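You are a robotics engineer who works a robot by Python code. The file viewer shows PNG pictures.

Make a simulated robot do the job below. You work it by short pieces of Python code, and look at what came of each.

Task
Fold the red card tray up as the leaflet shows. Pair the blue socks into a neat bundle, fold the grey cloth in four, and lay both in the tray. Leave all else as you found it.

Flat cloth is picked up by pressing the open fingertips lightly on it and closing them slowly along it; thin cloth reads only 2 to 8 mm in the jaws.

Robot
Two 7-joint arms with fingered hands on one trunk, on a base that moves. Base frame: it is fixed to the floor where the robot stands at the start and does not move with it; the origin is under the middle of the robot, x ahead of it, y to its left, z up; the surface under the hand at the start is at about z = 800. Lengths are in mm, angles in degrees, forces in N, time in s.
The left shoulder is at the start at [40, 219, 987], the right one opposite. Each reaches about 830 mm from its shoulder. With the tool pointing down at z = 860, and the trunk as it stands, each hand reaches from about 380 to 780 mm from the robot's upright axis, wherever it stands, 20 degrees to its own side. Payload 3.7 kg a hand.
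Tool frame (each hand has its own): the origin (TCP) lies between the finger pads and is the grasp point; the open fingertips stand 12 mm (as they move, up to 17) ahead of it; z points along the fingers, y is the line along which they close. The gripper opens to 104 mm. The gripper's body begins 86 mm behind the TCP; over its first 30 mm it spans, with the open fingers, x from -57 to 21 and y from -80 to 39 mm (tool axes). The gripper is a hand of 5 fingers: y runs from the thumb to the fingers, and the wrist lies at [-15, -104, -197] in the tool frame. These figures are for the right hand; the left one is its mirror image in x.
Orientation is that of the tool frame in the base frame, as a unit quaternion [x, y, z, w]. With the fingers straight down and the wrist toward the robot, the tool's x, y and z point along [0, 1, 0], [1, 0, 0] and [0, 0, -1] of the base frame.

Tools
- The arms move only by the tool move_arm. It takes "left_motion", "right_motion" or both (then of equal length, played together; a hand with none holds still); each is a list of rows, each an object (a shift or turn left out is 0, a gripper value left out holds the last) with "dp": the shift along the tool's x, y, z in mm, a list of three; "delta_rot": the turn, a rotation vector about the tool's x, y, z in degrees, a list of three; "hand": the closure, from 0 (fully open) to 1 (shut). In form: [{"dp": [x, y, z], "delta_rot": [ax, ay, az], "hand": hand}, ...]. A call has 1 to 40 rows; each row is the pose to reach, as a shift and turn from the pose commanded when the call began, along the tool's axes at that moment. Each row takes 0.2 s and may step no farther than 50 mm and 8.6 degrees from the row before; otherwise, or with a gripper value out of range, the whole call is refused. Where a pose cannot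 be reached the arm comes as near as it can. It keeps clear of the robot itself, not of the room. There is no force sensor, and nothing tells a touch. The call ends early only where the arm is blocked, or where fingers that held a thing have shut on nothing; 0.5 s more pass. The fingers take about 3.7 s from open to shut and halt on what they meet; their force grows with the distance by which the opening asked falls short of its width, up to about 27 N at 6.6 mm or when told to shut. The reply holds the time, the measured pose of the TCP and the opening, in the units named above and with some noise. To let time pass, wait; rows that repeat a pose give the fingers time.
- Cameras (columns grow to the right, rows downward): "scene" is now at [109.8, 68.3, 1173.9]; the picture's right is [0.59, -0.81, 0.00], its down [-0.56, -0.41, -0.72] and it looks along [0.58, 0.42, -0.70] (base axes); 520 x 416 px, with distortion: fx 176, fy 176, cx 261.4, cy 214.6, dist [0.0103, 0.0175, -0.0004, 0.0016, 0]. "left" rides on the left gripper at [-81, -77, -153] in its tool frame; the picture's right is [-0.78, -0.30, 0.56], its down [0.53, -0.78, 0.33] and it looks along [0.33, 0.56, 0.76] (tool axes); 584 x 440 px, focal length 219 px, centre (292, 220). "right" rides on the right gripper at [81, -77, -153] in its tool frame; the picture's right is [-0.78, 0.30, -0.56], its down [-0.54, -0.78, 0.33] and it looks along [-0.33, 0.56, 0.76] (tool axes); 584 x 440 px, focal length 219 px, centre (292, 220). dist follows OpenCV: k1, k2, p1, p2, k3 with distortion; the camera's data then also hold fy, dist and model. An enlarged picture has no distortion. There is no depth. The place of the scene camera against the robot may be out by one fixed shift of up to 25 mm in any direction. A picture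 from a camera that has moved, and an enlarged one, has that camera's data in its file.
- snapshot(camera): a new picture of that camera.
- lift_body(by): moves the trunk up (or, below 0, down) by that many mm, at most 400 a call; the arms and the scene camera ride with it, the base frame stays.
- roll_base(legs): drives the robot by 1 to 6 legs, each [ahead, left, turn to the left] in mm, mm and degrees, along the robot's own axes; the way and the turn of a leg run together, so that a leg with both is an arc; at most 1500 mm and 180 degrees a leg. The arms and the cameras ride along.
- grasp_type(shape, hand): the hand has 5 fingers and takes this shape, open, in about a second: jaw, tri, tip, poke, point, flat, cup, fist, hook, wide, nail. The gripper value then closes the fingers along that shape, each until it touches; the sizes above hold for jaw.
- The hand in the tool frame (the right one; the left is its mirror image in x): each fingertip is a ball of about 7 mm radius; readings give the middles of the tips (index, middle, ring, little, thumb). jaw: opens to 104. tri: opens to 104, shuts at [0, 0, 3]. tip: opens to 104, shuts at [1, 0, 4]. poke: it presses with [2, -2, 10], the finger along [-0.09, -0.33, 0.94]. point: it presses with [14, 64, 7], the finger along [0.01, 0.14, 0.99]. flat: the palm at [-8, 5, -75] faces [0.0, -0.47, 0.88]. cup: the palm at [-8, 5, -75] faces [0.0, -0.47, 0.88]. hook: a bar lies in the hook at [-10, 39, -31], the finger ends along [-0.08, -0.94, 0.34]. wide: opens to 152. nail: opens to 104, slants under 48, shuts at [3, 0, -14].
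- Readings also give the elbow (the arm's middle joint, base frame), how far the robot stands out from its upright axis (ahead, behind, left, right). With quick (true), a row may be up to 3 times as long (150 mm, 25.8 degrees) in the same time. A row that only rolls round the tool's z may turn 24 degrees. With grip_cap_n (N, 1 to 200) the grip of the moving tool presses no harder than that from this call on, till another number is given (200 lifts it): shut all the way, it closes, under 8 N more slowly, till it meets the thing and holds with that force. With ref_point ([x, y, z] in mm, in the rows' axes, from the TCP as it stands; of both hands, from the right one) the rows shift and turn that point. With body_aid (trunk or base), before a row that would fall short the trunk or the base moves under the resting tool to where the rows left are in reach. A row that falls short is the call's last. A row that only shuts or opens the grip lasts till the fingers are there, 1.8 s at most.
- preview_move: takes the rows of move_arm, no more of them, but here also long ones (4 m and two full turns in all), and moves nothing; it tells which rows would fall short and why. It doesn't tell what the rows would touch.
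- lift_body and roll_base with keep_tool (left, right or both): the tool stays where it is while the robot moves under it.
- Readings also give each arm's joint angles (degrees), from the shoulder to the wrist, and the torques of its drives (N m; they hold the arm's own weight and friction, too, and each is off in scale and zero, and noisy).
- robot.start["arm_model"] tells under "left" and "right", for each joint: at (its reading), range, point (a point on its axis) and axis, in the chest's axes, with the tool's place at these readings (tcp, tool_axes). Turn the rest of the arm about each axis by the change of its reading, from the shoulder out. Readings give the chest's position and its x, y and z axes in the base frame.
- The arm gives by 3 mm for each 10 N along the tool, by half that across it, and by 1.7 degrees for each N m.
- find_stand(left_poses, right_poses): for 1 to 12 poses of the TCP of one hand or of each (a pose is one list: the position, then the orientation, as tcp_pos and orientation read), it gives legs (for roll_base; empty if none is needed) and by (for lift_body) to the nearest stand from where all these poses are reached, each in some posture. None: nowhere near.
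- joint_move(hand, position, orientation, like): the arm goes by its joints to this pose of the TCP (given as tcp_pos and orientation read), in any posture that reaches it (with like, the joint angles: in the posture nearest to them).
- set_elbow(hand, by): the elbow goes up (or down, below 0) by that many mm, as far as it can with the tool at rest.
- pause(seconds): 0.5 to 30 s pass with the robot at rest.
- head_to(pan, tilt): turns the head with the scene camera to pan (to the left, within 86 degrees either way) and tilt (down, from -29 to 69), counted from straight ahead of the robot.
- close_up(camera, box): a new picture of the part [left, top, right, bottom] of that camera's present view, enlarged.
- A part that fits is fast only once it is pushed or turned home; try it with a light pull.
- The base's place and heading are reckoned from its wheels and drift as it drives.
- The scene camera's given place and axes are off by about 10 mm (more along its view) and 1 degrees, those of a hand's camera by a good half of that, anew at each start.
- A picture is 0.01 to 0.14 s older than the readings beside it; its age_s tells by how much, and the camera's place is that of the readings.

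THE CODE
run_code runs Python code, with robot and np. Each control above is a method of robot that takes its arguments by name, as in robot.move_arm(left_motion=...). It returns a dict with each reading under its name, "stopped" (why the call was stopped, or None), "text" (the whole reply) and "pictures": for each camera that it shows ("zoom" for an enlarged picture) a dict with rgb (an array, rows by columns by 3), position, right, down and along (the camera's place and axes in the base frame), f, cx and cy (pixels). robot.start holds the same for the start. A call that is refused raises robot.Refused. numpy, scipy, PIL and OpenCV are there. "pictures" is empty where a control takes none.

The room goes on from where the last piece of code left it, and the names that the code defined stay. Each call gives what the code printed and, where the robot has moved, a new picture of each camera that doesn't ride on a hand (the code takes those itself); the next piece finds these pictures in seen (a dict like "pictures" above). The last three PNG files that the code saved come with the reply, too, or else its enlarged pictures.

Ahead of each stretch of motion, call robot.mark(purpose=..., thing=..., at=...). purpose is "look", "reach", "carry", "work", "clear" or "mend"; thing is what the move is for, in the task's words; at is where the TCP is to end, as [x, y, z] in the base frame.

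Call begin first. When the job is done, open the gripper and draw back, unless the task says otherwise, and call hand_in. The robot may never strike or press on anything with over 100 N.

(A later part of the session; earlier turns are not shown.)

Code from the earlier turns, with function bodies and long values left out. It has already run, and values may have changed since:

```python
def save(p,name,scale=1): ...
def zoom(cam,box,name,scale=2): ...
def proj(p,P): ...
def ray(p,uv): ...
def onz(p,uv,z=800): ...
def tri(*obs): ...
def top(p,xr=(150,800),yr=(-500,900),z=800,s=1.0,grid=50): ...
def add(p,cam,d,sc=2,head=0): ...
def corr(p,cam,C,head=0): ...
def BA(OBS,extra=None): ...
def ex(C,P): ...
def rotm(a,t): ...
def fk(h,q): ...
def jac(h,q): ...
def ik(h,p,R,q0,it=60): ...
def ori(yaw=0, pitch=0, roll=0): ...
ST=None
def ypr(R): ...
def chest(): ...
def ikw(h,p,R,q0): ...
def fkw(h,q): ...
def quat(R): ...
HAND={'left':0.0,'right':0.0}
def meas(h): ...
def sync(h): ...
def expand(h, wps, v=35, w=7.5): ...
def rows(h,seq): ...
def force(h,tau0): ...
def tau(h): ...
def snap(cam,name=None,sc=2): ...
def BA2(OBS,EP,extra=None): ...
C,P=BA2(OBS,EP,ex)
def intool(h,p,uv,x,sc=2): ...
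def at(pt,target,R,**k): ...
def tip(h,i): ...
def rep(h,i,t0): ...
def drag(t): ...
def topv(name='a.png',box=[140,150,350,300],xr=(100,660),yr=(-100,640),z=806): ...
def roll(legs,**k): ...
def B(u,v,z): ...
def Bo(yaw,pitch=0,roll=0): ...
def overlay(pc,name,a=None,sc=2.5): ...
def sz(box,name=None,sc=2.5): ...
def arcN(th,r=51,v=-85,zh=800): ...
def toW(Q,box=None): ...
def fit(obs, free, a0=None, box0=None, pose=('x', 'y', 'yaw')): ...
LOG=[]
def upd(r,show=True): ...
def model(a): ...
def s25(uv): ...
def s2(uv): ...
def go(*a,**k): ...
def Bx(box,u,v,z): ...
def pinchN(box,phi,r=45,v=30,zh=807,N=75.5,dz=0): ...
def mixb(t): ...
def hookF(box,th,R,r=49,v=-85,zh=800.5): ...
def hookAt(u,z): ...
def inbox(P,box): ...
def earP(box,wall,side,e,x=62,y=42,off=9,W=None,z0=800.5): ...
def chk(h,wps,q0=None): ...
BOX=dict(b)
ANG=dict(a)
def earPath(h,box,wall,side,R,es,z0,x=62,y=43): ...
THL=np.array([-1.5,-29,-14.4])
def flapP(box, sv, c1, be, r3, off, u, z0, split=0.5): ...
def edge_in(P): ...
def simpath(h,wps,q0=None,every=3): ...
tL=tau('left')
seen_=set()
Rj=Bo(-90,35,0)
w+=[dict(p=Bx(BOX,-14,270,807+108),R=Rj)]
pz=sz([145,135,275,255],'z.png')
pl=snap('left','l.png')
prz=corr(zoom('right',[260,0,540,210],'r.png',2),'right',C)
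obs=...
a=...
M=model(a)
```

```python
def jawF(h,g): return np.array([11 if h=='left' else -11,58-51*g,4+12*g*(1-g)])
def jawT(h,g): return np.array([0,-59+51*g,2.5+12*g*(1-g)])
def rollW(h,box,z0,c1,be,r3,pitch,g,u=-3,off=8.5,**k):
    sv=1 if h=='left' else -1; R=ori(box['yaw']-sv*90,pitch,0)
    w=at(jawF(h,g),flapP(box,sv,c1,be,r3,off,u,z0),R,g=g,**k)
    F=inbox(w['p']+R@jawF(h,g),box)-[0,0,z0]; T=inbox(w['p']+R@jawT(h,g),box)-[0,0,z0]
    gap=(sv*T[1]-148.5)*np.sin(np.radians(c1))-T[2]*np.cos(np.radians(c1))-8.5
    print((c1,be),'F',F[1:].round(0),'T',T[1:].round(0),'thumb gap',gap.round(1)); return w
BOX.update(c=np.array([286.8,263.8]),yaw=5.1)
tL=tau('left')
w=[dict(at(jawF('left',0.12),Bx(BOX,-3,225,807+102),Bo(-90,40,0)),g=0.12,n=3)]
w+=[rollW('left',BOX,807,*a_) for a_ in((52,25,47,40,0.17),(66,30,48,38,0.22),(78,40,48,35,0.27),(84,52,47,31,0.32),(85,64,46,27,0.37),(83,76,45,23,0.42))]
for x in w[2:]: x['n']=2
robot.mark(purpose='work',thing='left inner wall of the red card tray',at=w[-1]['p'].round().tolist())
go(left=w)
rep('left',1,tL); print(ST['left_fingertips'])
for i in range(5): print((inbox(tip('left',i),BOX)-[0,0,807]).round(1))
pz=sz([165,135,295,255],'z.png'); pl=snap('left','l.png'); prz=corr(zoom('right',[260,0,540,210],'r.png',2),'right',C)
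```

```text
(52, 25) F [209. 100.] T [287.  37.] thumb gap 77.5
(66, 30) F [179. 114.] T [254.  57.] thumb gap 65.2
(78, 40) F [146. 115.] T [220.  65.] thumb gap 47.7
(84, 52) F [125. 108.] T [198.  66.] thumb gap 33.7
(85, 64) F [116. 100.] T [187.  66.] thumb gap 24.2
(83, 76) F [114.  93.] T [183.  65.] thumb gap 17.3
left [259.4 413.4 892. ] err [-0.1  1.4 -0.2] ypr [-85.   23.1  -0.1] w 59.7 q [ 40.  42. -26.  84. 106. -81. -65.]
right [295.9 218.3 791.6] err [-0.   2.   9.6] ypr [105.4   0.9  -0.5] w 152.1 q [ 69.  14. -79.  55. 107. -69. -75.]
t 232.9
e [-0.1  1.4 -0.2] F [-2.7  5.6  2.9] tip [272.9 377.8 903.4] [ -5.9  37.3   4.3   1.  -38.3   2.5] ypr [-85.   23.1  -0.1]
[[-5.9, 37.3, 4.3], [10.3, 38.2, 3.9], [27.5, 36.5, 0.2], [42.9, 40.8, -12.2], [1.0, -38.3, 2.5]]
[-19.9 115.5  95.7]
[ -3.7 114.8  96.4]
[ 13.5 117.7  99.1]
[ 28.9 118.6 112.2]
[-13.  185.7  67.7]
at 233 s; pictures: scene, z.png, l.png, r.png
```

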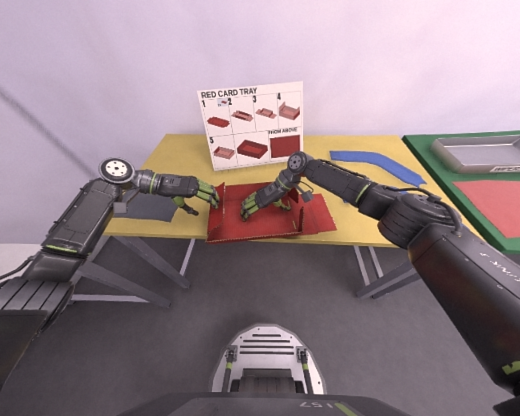

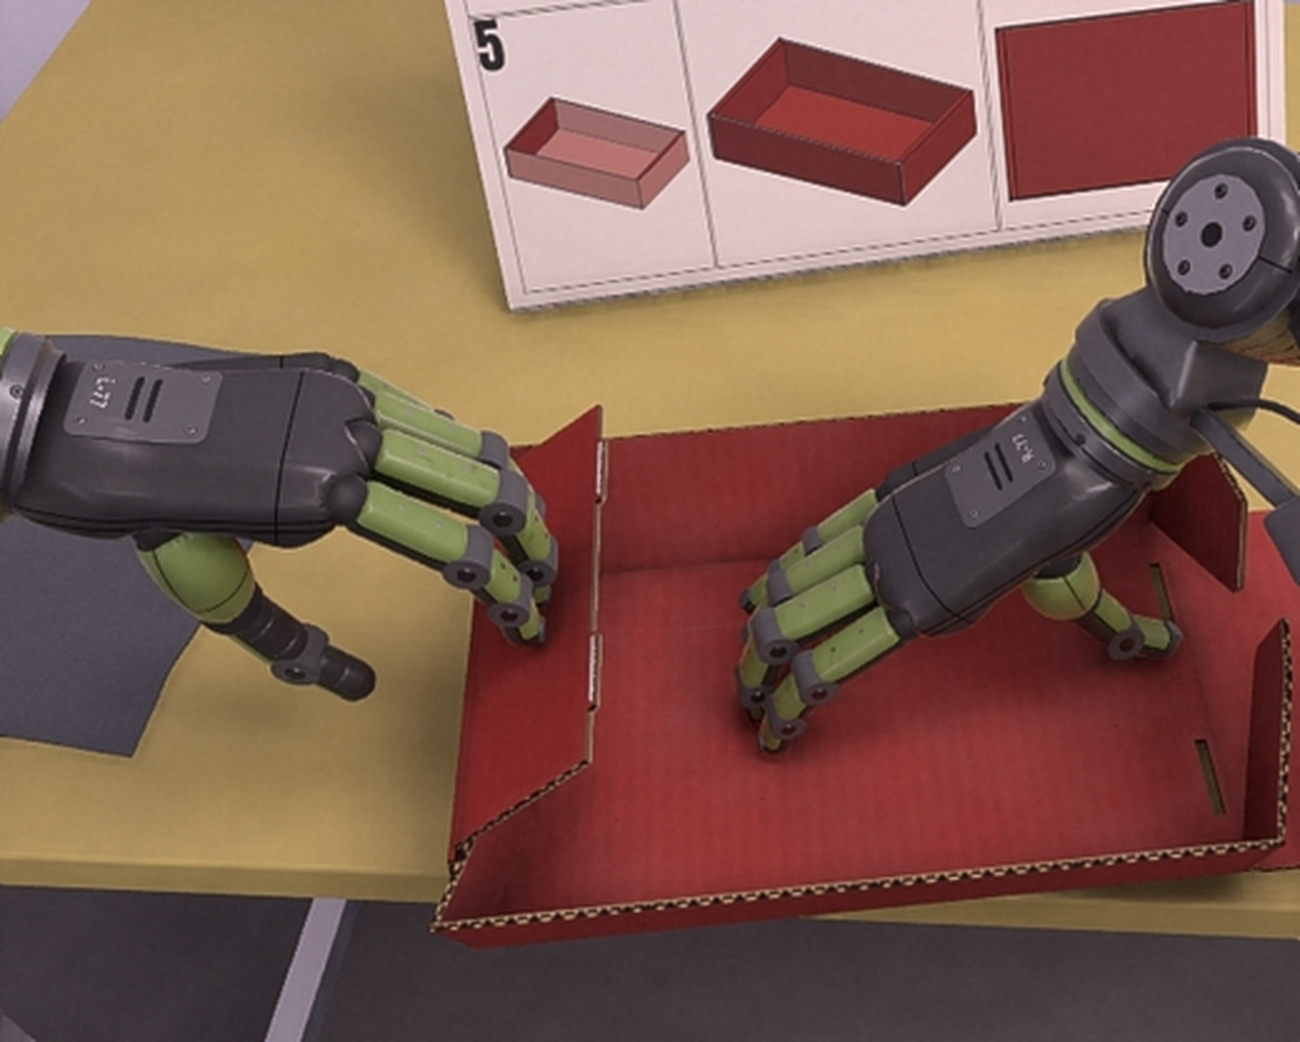

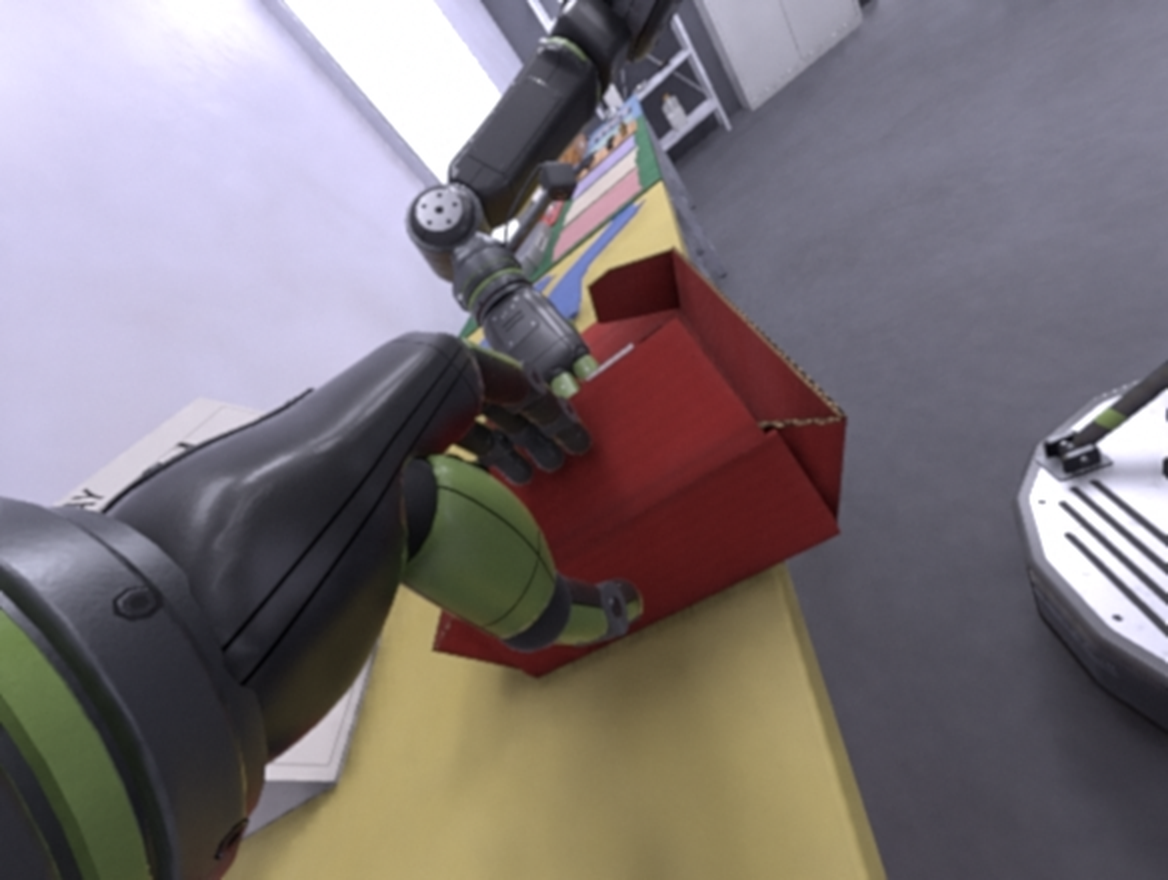

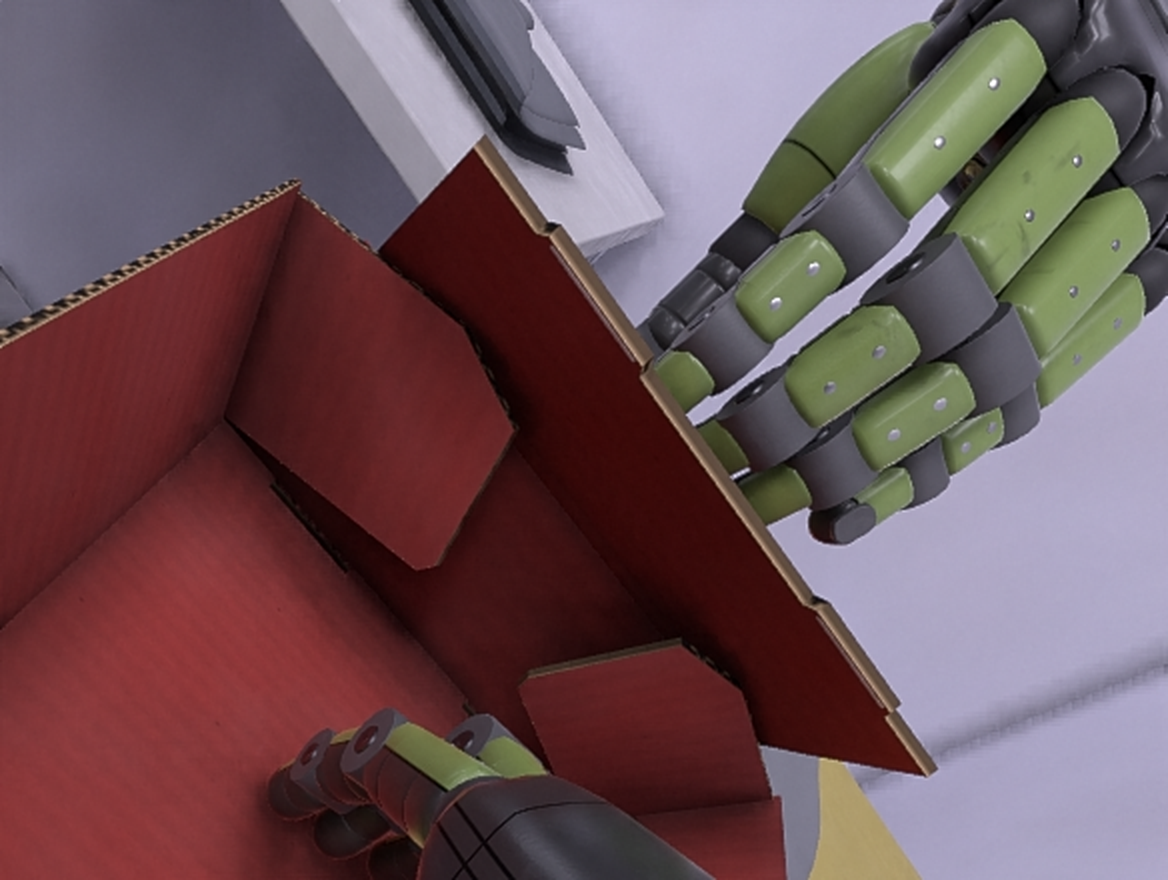

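```python
plc=corr(pl,'left',C)
def fitL(obs,a0,free=('N','F','eNL','eFL','L','sL','iL')):
    b,a=fit(obs,list(free),a0=dict(ANG,**a0),box0=BOX,pose=('x','y','yaw','z')); M=model(a)
    for k in('eNL','eFL','L','sL','iL'): print(k,M[k].round(0).tolist())
    return b,a
obs=[(pz,2.5,{('iL',3):(590,762),('iL',2):(600,405),('N',2):(433,930),('N',3):(1281,845),('slotRn',0):(1197,742),('slotRn',1):(1216,814),('L',3):(449,876)}),
(prz,2,{('iL',3):(481,140),('iL',2):(931,772),('N',2):(297,182),('eNL',3):(514,430),('eNL',2):(436,566),('eFL',3):(681,642),('eFL',2):(527,677),('F',2):(779,798),('floor',3):(226,418)}),
(plc,2,{('L',3):(778,433),('iL',3):(678,317),('N',2):(845,417),('floor',3):(837,533),('floor',2):(538,677),('F',2):(435,650)})]
b,a=fitL(obs,dict(eNL=110,eFL=110,L=96,sL=25,iL=25))
```

```text
rms px 6.66 {'c': [286.3, 262.3], 'yaw': 4.8, 'z': 803.9} {'N': 68.6, 'eNL': 109.4, 'eNR': 77.8, 'leaf': 0.0, 'F': 65.9, 'eFL': 114.6, 'eFR': 77.6, 'L': 97.4, 'sL': 38.3, 'iL': 9.2}
eNL [[-93.0, 146.0, 2.0], [-20.0, 118.0, 31.0], [-18.0, 117.0, 36.0], [-32.0, 117.0, 71.0], [-58.0, 125.0, 74.0], [-114.0, 146.0, 57.0]]
eFL [[93.0, 146.0, 2.0], [24.0, 111.0, 33.0], [22.0, 110.0, 38.0], [38.0, 110.0, 73.0], [64.0, 120.0, 75.0], [117.0, 146.0, 56.0]]
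L [[-94.0, 148.0, 0.0], [94.0, 148.0, 0.0], [94.0, 140.0, 63.0], [-94.0, 140.0, 63.0]]
sL [[-90.0, 140.0, 63.0], [90.0, 140.0, 63.0], [89.0, 135.0, 68.0], [-89.0, 135.0, 68.0]]
iL [[-89.0, 135.0, 68.0], [89.0, 135.0, 68.0], [86.0, 85.0, 103.0], [-86.0, 85.0, 103.0]]
at 233 s; pictures: none, as the robot has not moved
```

```python
def fing(h,box,z0,v,hh,pitch,g,u=-3,**k):
    sv=1 if h=='left' else -1; R=ori(box['yaw']-sv*90,pitch,0)
    w=at(jawF(h,g),Bx(box,u,sv*v,z0+hh),R,g=g,**k); T=inbox(w['p']+R@jawT(h,g),box)-[0,0,z0]; print('T',T[1:].round(0)); return w
def jawF(h,g): return np.array([11 if h=='left' else -11,59-51*g,4.])
def jawT(h,g): return np.array([0,-59.5+51*g,2.5])
w=[fing('left',BOX,807,v,hh,p,g,n=2) for v,hh,p,g in((116,86,23,0.48),(118,79,24,0.54),(119,71,24,0.6))]
robot.mark(purpose='work',thing='left inner wall of the red card tray',at=w[-1]['p'].round().tolist())
go(left=w)
rep('left',1,tL); print(ST['left_fingertips'])
for i in range(5): print((inbox(tip('left',i),BOX)-[0,0,807]).round(1))
pz=sz([165,135,295,255],'z.png'); pl=snap('left','l.png'); prz=corr(zoom('right',[260,0,540,210],'r.png',2),'right',C)
```

```text
T [181.  60.]
T [177.  55.]
T [172.  49.]
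left [260.1 406.6 878.5] err [ 0.3 -1.9  8.4] ypr [-85.   25.2   0.4] w 34.5 q [ 38.  41. -26.  82. 106. -80. -68.]
right [295.5 217.8 791.9] err [-0.4  1.5  9.9] ypr [105.4   1.1  -0.6] w 151.8 q [ 69.  14. -79.  54. 107. -69. -75.]
t 234.6
e [ 0.3 -1.9  8.4] F [-1.4  1.8 15.3] tip [273.  383.9 887.2] [-5.3 27.8  3.4 -1.3 -7.4 -2.6] ypr [-85.   25.2   0.4]
[[-5.3, 27.8, 3.4], [10.9, 25.2, 2.3], [26.7, 29.5, 0.4], [43.1, 31.5, -12.0], [-1.3, -7.4, -2.6]]
[-19.2 118.   80.2]
[ -3.  120.8  80.2]
[ 12.7 117.8  83.9]
[ 29.1 121.3  96.1]
[-15.2 152.4  70.7]
at 235 s; pictures: scene, z.png, l.png, r.png
```

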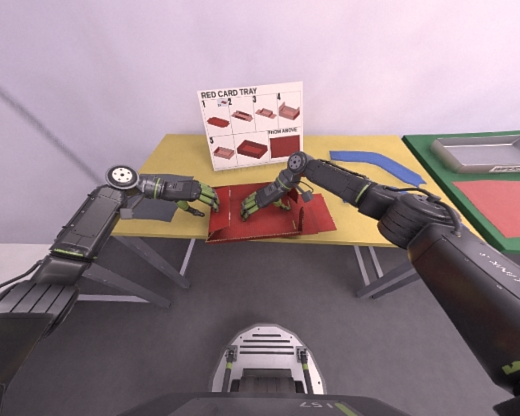

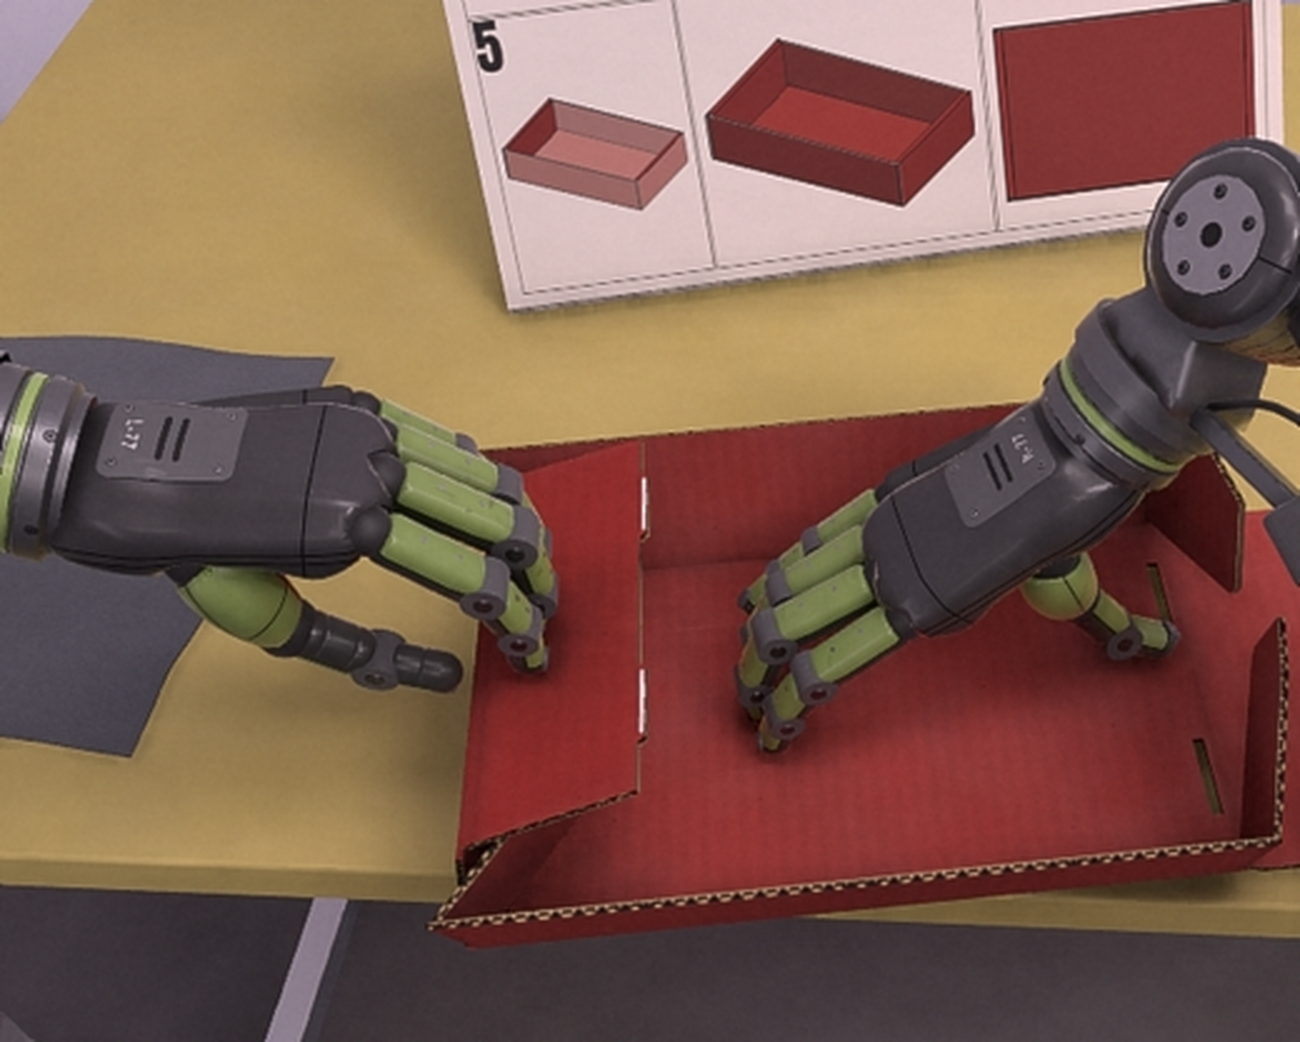

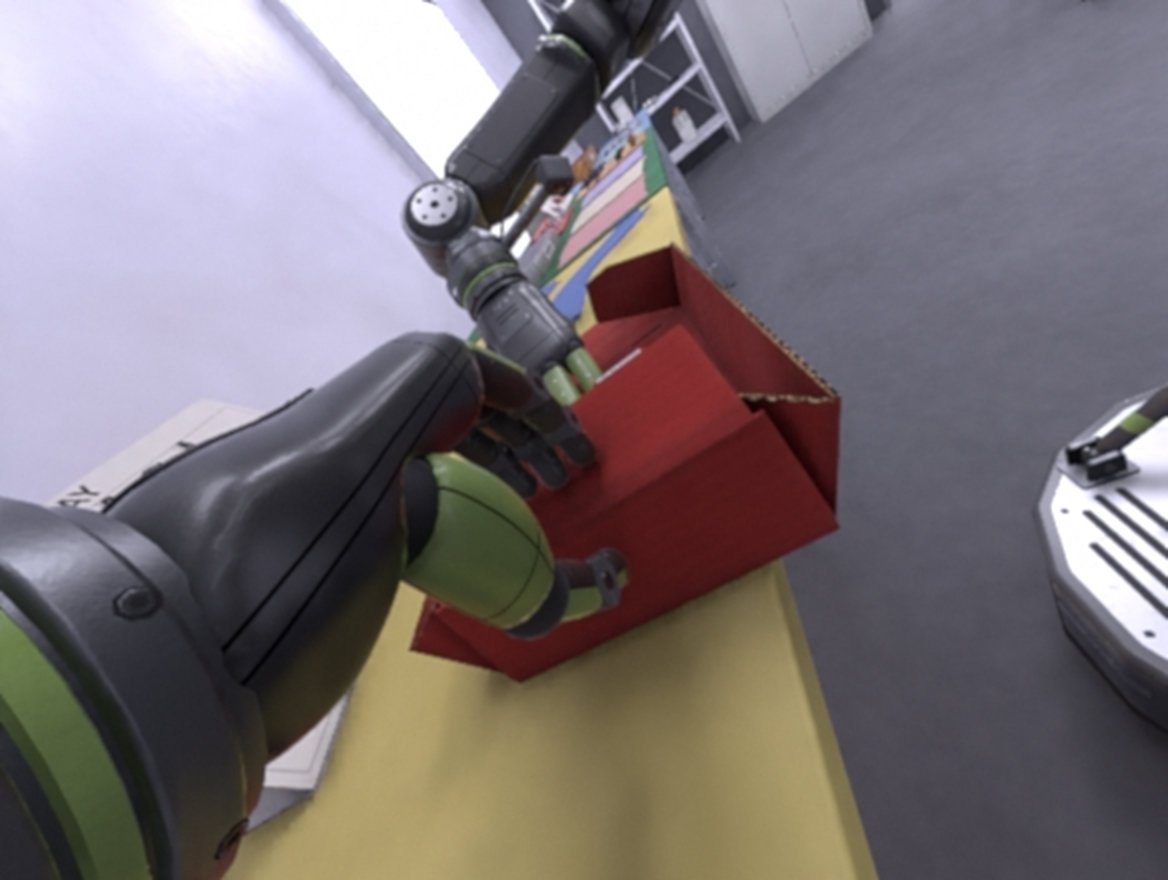

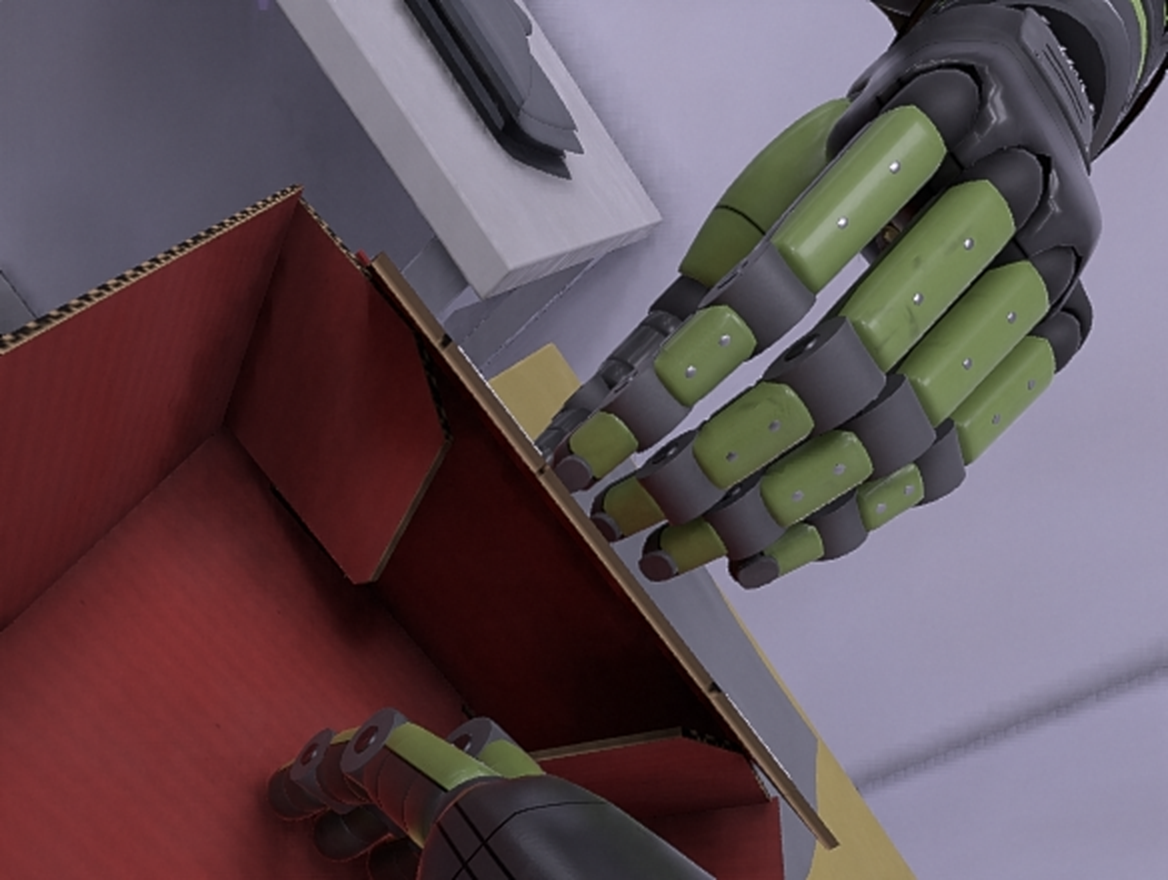

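```python
w=[fing('left',BOX,807,v,hh,p,g,n=n) for v,hh,p,g,n in((118,92,31,0.5,2),(112,102,42,0.42,2),(103,107,54,0.42,2))]
simpath('left',w)
robot.mark(purpose='mend',thing='left inner wall of the red card tray',at=w[-1]['p'].round().tolist())
go(left=w)
rep('left',1,tL); print(ST['left_fingertips'])
for i in range(5): print((inbox(tip('left',i),BOX)-[0,0,807]).round(1))
pz=sz([165,135,295,255],'z.png'); pl=snap('left','l.png'); prz=corr(zoom('right',[260,0,540,210],'r.png',2),'right',C)
```

```text
T [177.  59.]
T [169.  52.]
T [149.  47.]
0 [260. 410. 878.] [ 37.  40. -24.  81. 109. -80. -70.] elbow [-26. 641. 951.] err 0.0
3 [260. 405. 887.] [ 32.  37. -18.  75. 119. -82. -79.] elbow [-35. 628. 931.] err 0.0
5 [261. 390. 886.] [ 30.  32. -15.  69. 125. -84. -86.] elbow [-37. 605. 911.] err 0.0
left [261.4 394.  886.7] err [-0.   3.6  0.8] ypr [-84.8  53.8   0.2] w 63.0 q [ 30.  32. -15.  70. 125. -83. -85.]
right [296.1 218.3 792. ] err [ 0.2  2.  10. ] ypr [105.4   1.1  -0.5] w 151.8 q [ 69.  14. -79.  54. 107. -69. -75.]
t 236.5
e [-0.   3.6  0.8] F [-0.6 10.4  2. ] tip [275.4 367.5 917.4] [ -5.5  35.7   4.1  -0.4 -38.4   2.2] ypr [-84.8  53.8   0.2]
[[-5.5, 35.7, 4.1], [11.5, 41.1, 4.2], [27.6, 38.0, 0.4], [42.5, 38.8, -12.1], [-0.4, -38.4, 2.2]]
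[-19.2 107.5 106.1]
[ -2.2 104.3 110.4]
[ 13.9 109.3 110.2]
[ 28.7 119.  118.2]
[-14.1 152.8  47.4]
at 237 s; pictures: scene, z.png, l.png, r.png
```

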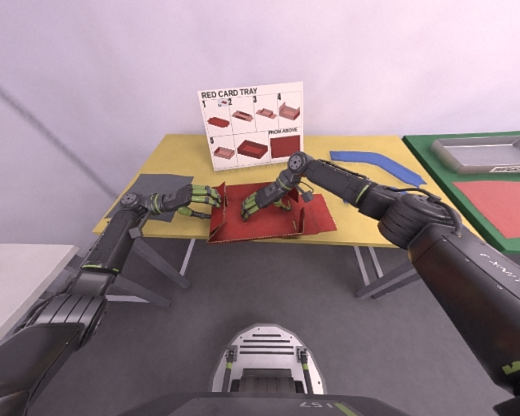

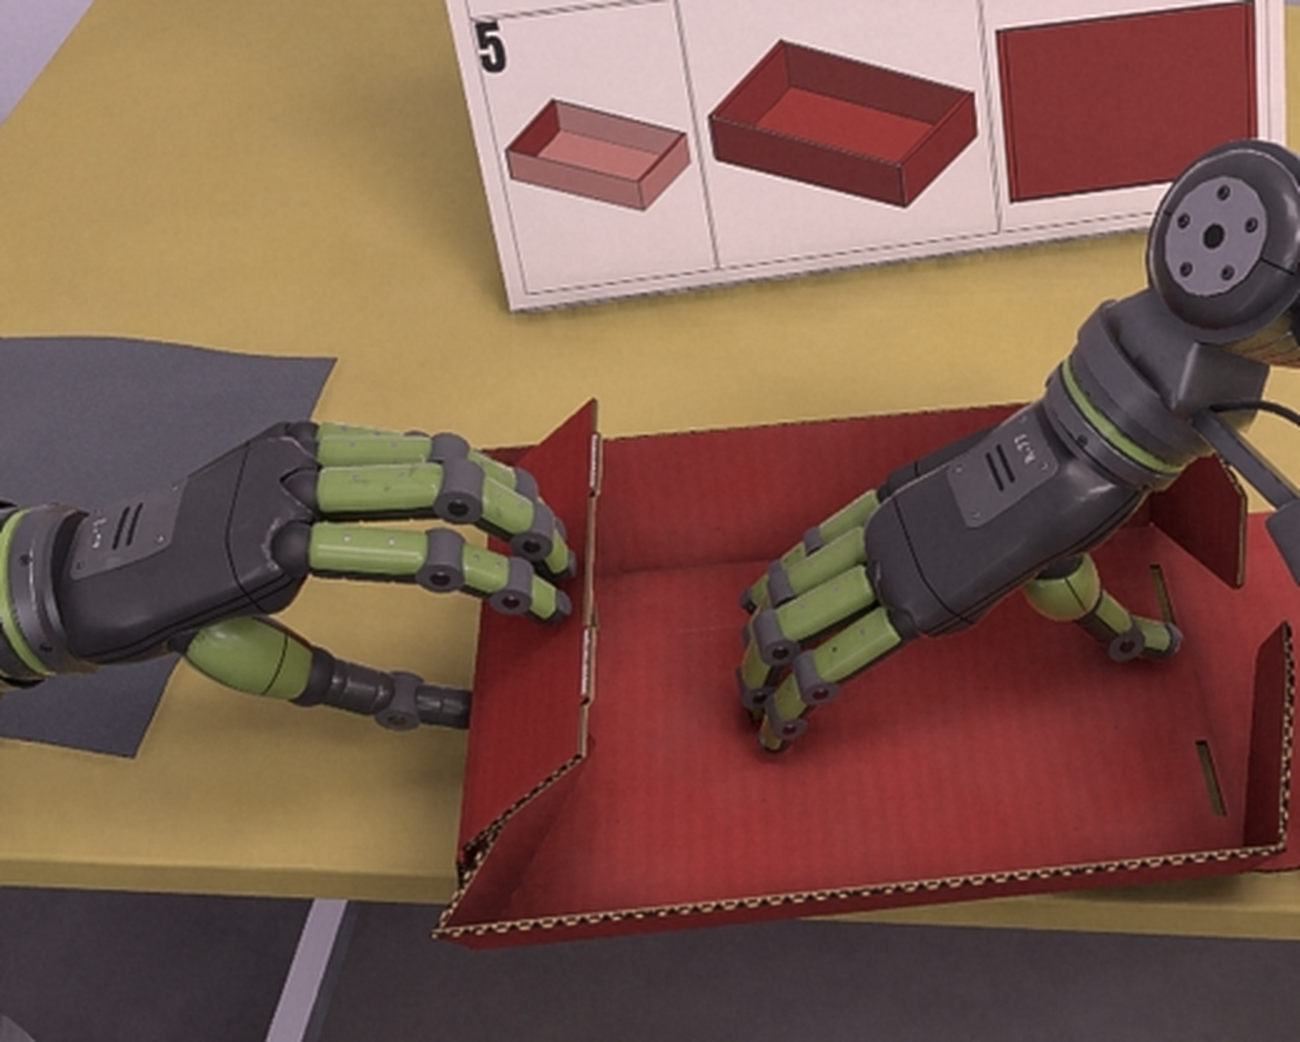

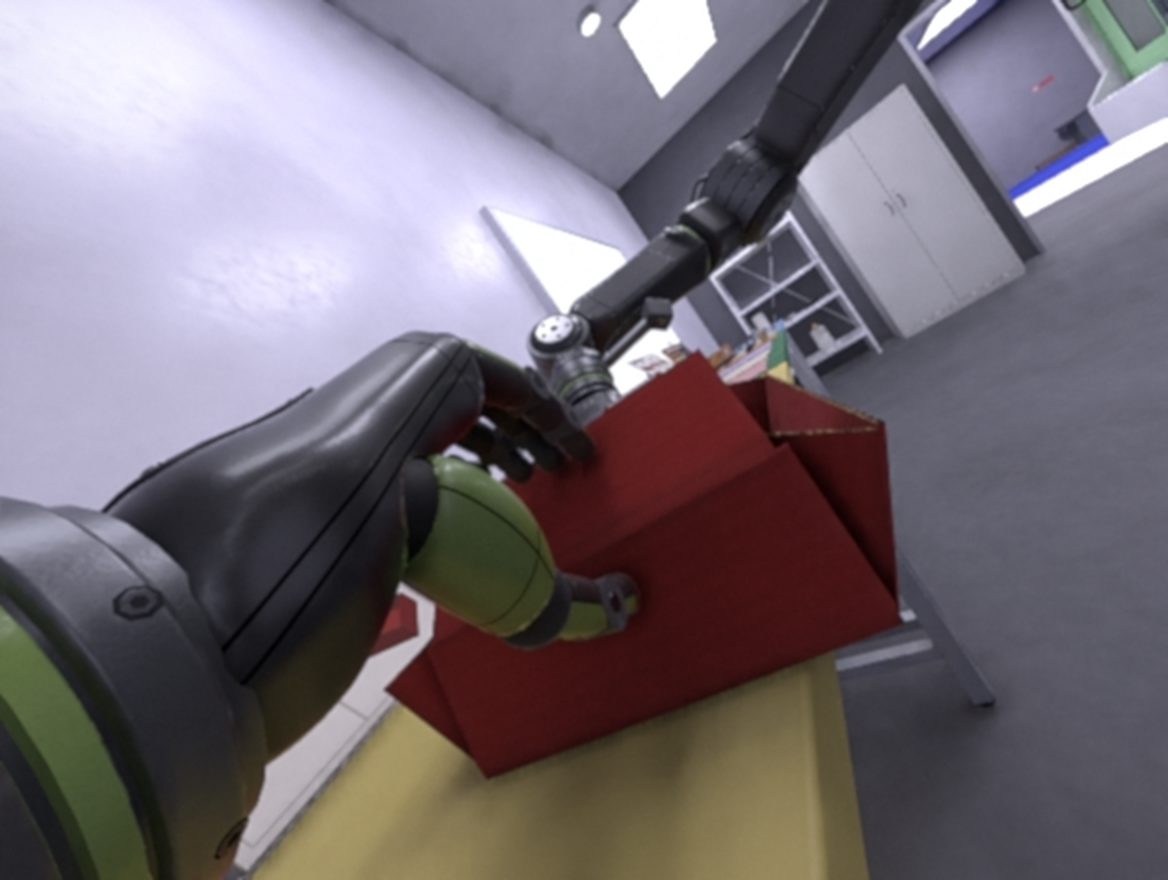

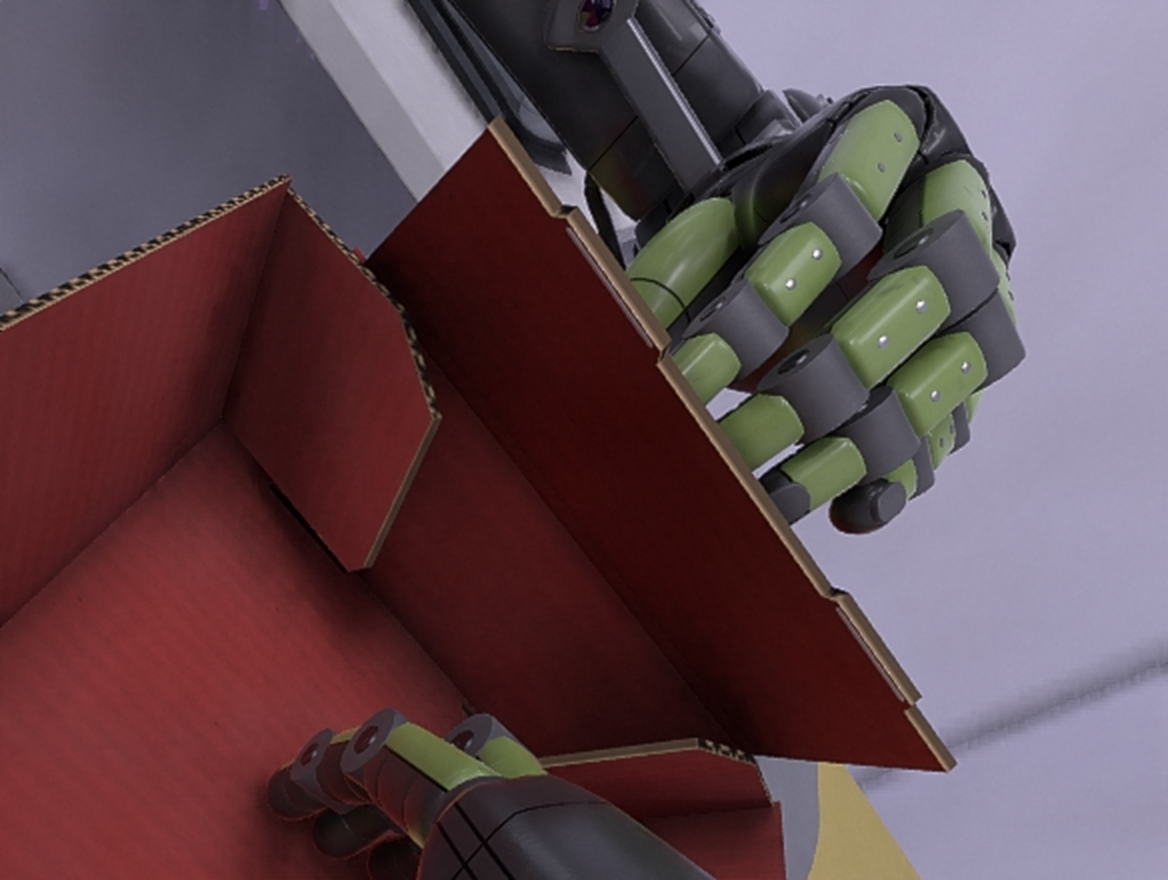

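```python
w=[fing('left',BOX,807,v,hh,p,g,n=n) for v,hh,p,g,n in((105,103,46,0.3,3),(108,93,44,0.3,2),(109,83,42,0.3,2))]
robot.mark(purpose='work',thing='left inner wall of the red card tray',at=w[-1]['p'].round().tolist())
go(left=w)
rep('left',1,tL); print(ST['left_fingertips'])
for i in range(5): print((inbox(tip('left',i),BOX)-[0,0,807]).round(1))
pz=sz([165,135,295,255],'z.png'); pl=snap('left','l.png'); prz=corr(zoom('right',[260,0,540,210],'r.png',2),'right',C)
```

```text
T [167.  41.]
T [172.  33.]
T [175.  25.]
left [260.7 406.2 866.6] err [0.7 0.1 2.9] ypr [-85.1  42.5   0.3] w 75.9 q [ 31.  36. -18.  72. 118. -82. -82.]
right [295.8 217.6 792.1] err [-0.1  1.3 10.1] ypr [105.4   1.1  -0.6] w 151.8 q [ 69.  14. -79.  54. 107. -69. -75.]
t 239.0
e [0.7 0.1 2.9] F [-0.6  2.9  7.1] tip [275.  370.1 895.7] [ -5.9  44.1   4.1   0.4 -44.7   2.9] ypr [-85.1  42.5   0.3]
[[-5.9, 44.1, 4.1], [11.1, 47.1, 3.7], [27.0, 43.5, -0.8], [42.5, 41.6, -12.7], [0.4, -44.7, 2.9]]
[-19.3 108.9  86.4]
[ -2.3 106.9  88.7]
[ 13.6 112.6  89.7]
[ 29.  122.1  97.2]
[-12.8 175.2  27.3]
at 239 s; pictures: scene, z.png, l.png, r.png
```

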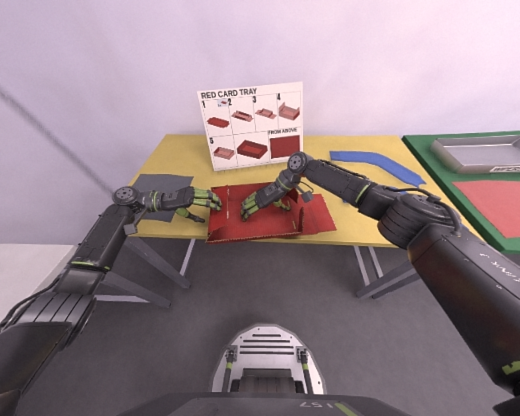

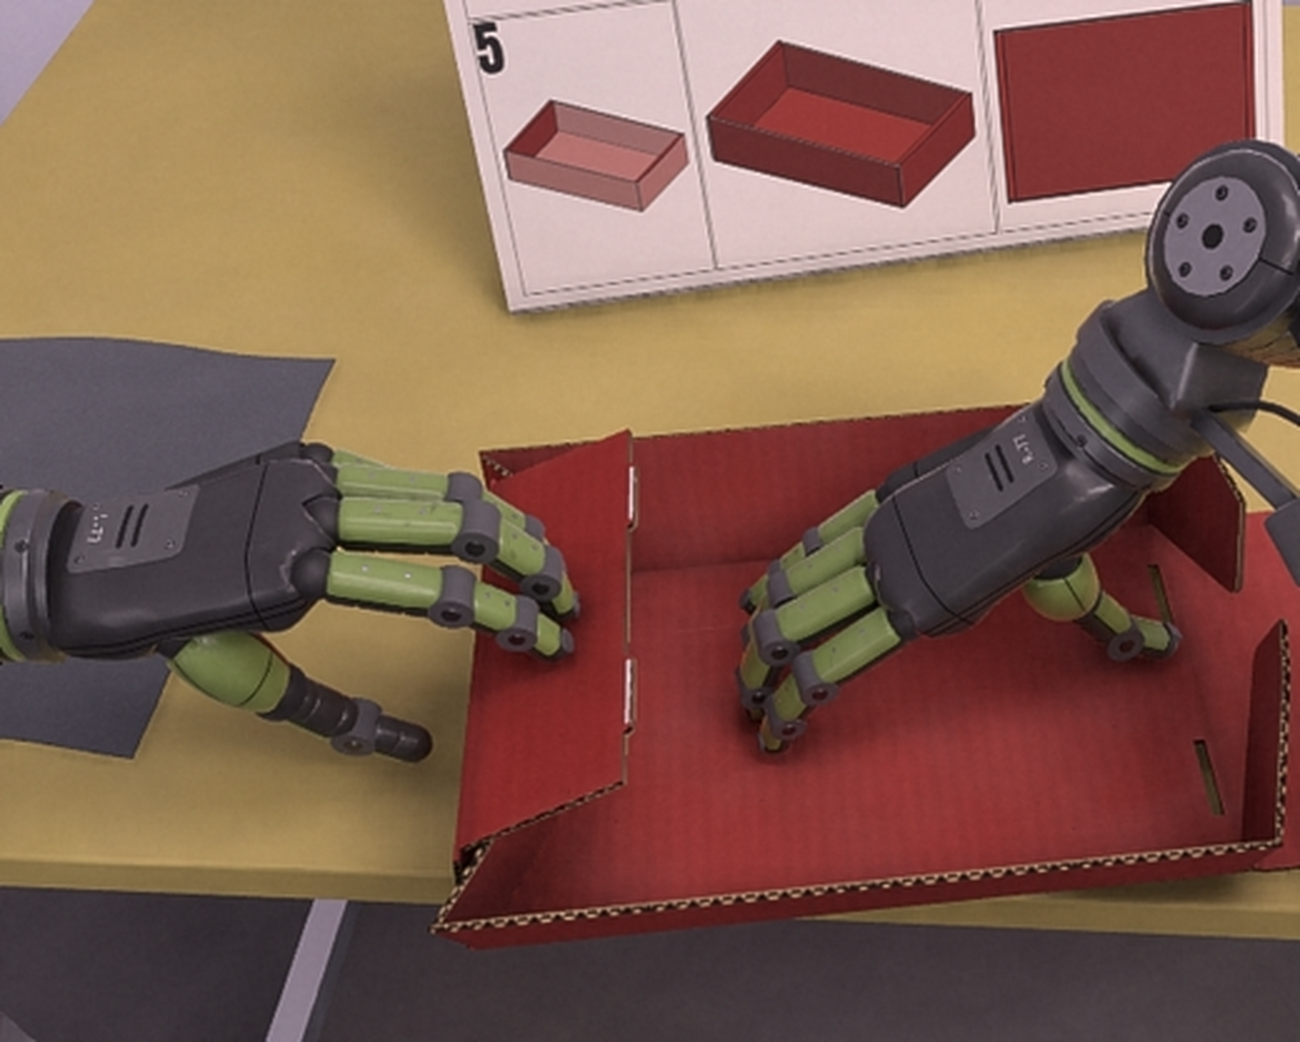

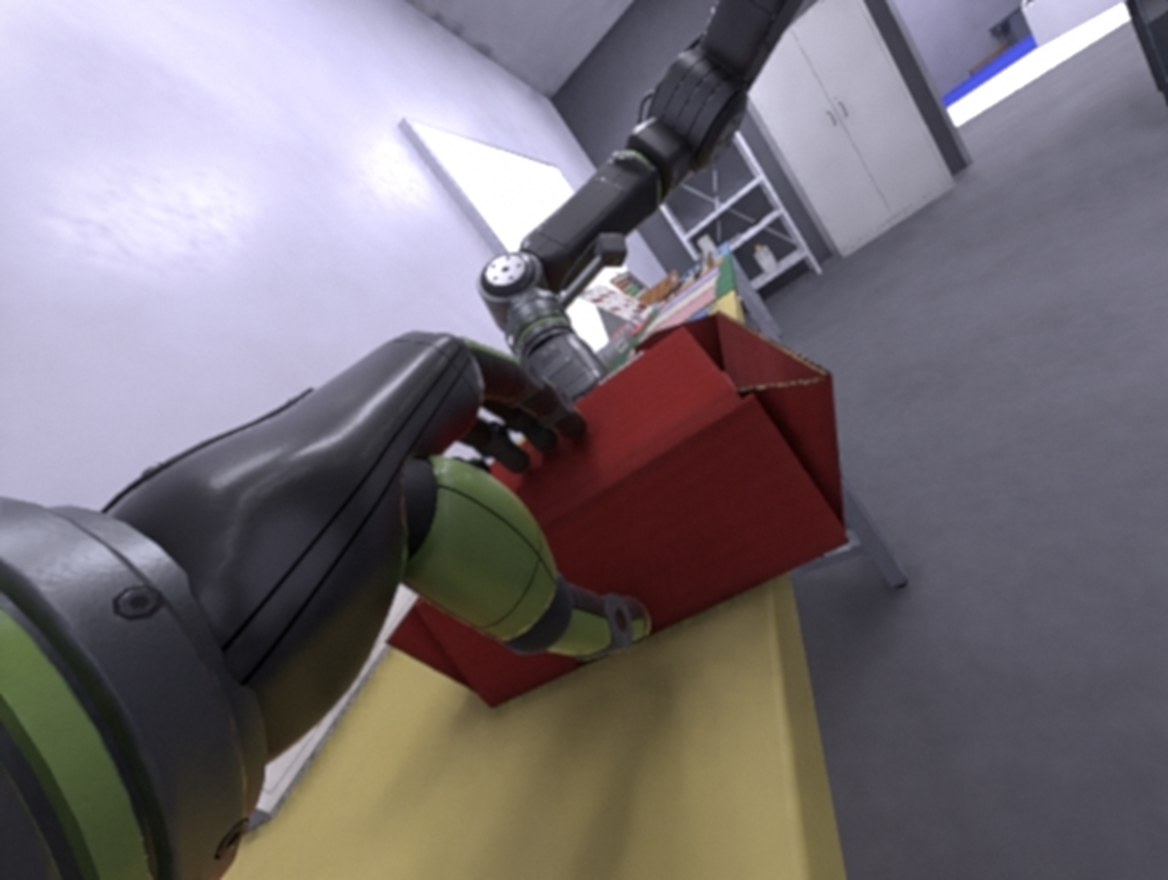

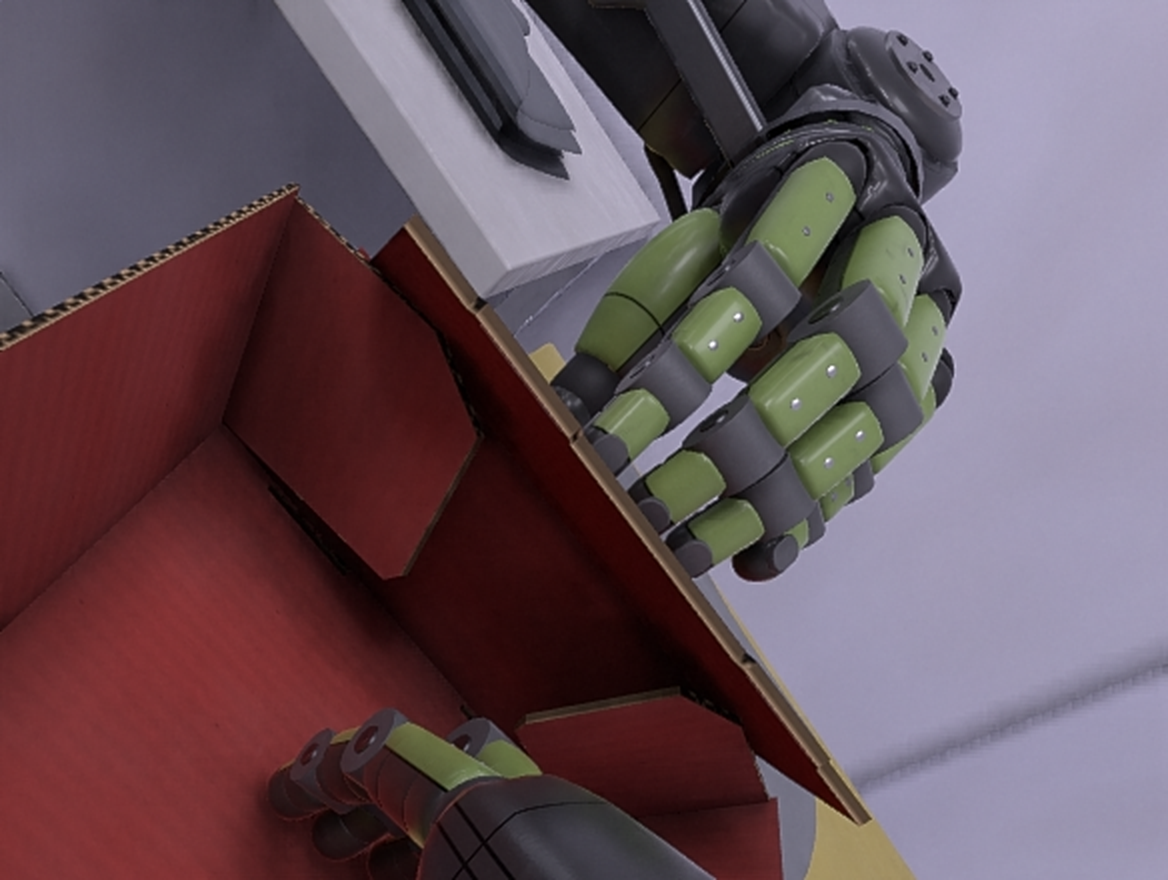

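```python
w=[fing('left',BOX,807,v,hh,p,g,n=n) for v,hh,p,g,n in((96,89,34,0.3,2),(88,82,27,0.3,2),(87,70,23,0.3,2),(89,60,18,0.33,2))]
robot.mark(purpose='work',thing='left inner wall of the red card tray',at=w[-1]['p'].round().tolist())
go(left=w)
rep('left',1,tL); print(ST['left_fingertips'])
for i in range(5): print((inbox(tip('left',i),BOX)-[0,0,807]).round(1))
pz=sz([165,135,295,255],'z.png'); pl=snap('left','l.png'); prz=corr(zoom('right',[260,0,540,210],'r.png',2),'right',C)
```

```text
T [170.  41.]
T [167.  43.]
T [168.  37.]
T [170.  35.]
left [261.9 396.6 876.9] err [ 0.6  4.2 19.1] ypr [-84.9  20.9   1.4] w 69.3 q [ 40.  40. -29.  85. 102. -78. -64.]
right [295.  217.7 791.9] err [-0.9  1.4  9.9] ypr [105.3   1.1  -0.7] w 152.1 q [ 69.  14. -79.  54. 107. -69. -76.]
t 241.1
e [ 0.6  4.2 19.1] F [-7.1 13.8 33.5] tip [274.8 361.2 888.8] [ -5.9  44.1   4.1  -0.2 -42.9   2.7] ypr [-84.9  20.9   1.4]
[[-5.9, 44.1, 4.1], [9.6, 38.3, 2.1], [26.6, 43.4, -0.1], [41.9, 40.6, -11.9], [-0.2, -42.9, 2.7]]
[-18.8  91.8  81.7]
[-3.3 98.1 81.8]
[13.6 94.2 86.1]
[ 28.6 101.2  96.5]
[-13.1 173.6  52. ]
at 241 s; pictures: scene, z.png, l.png, r.png
```

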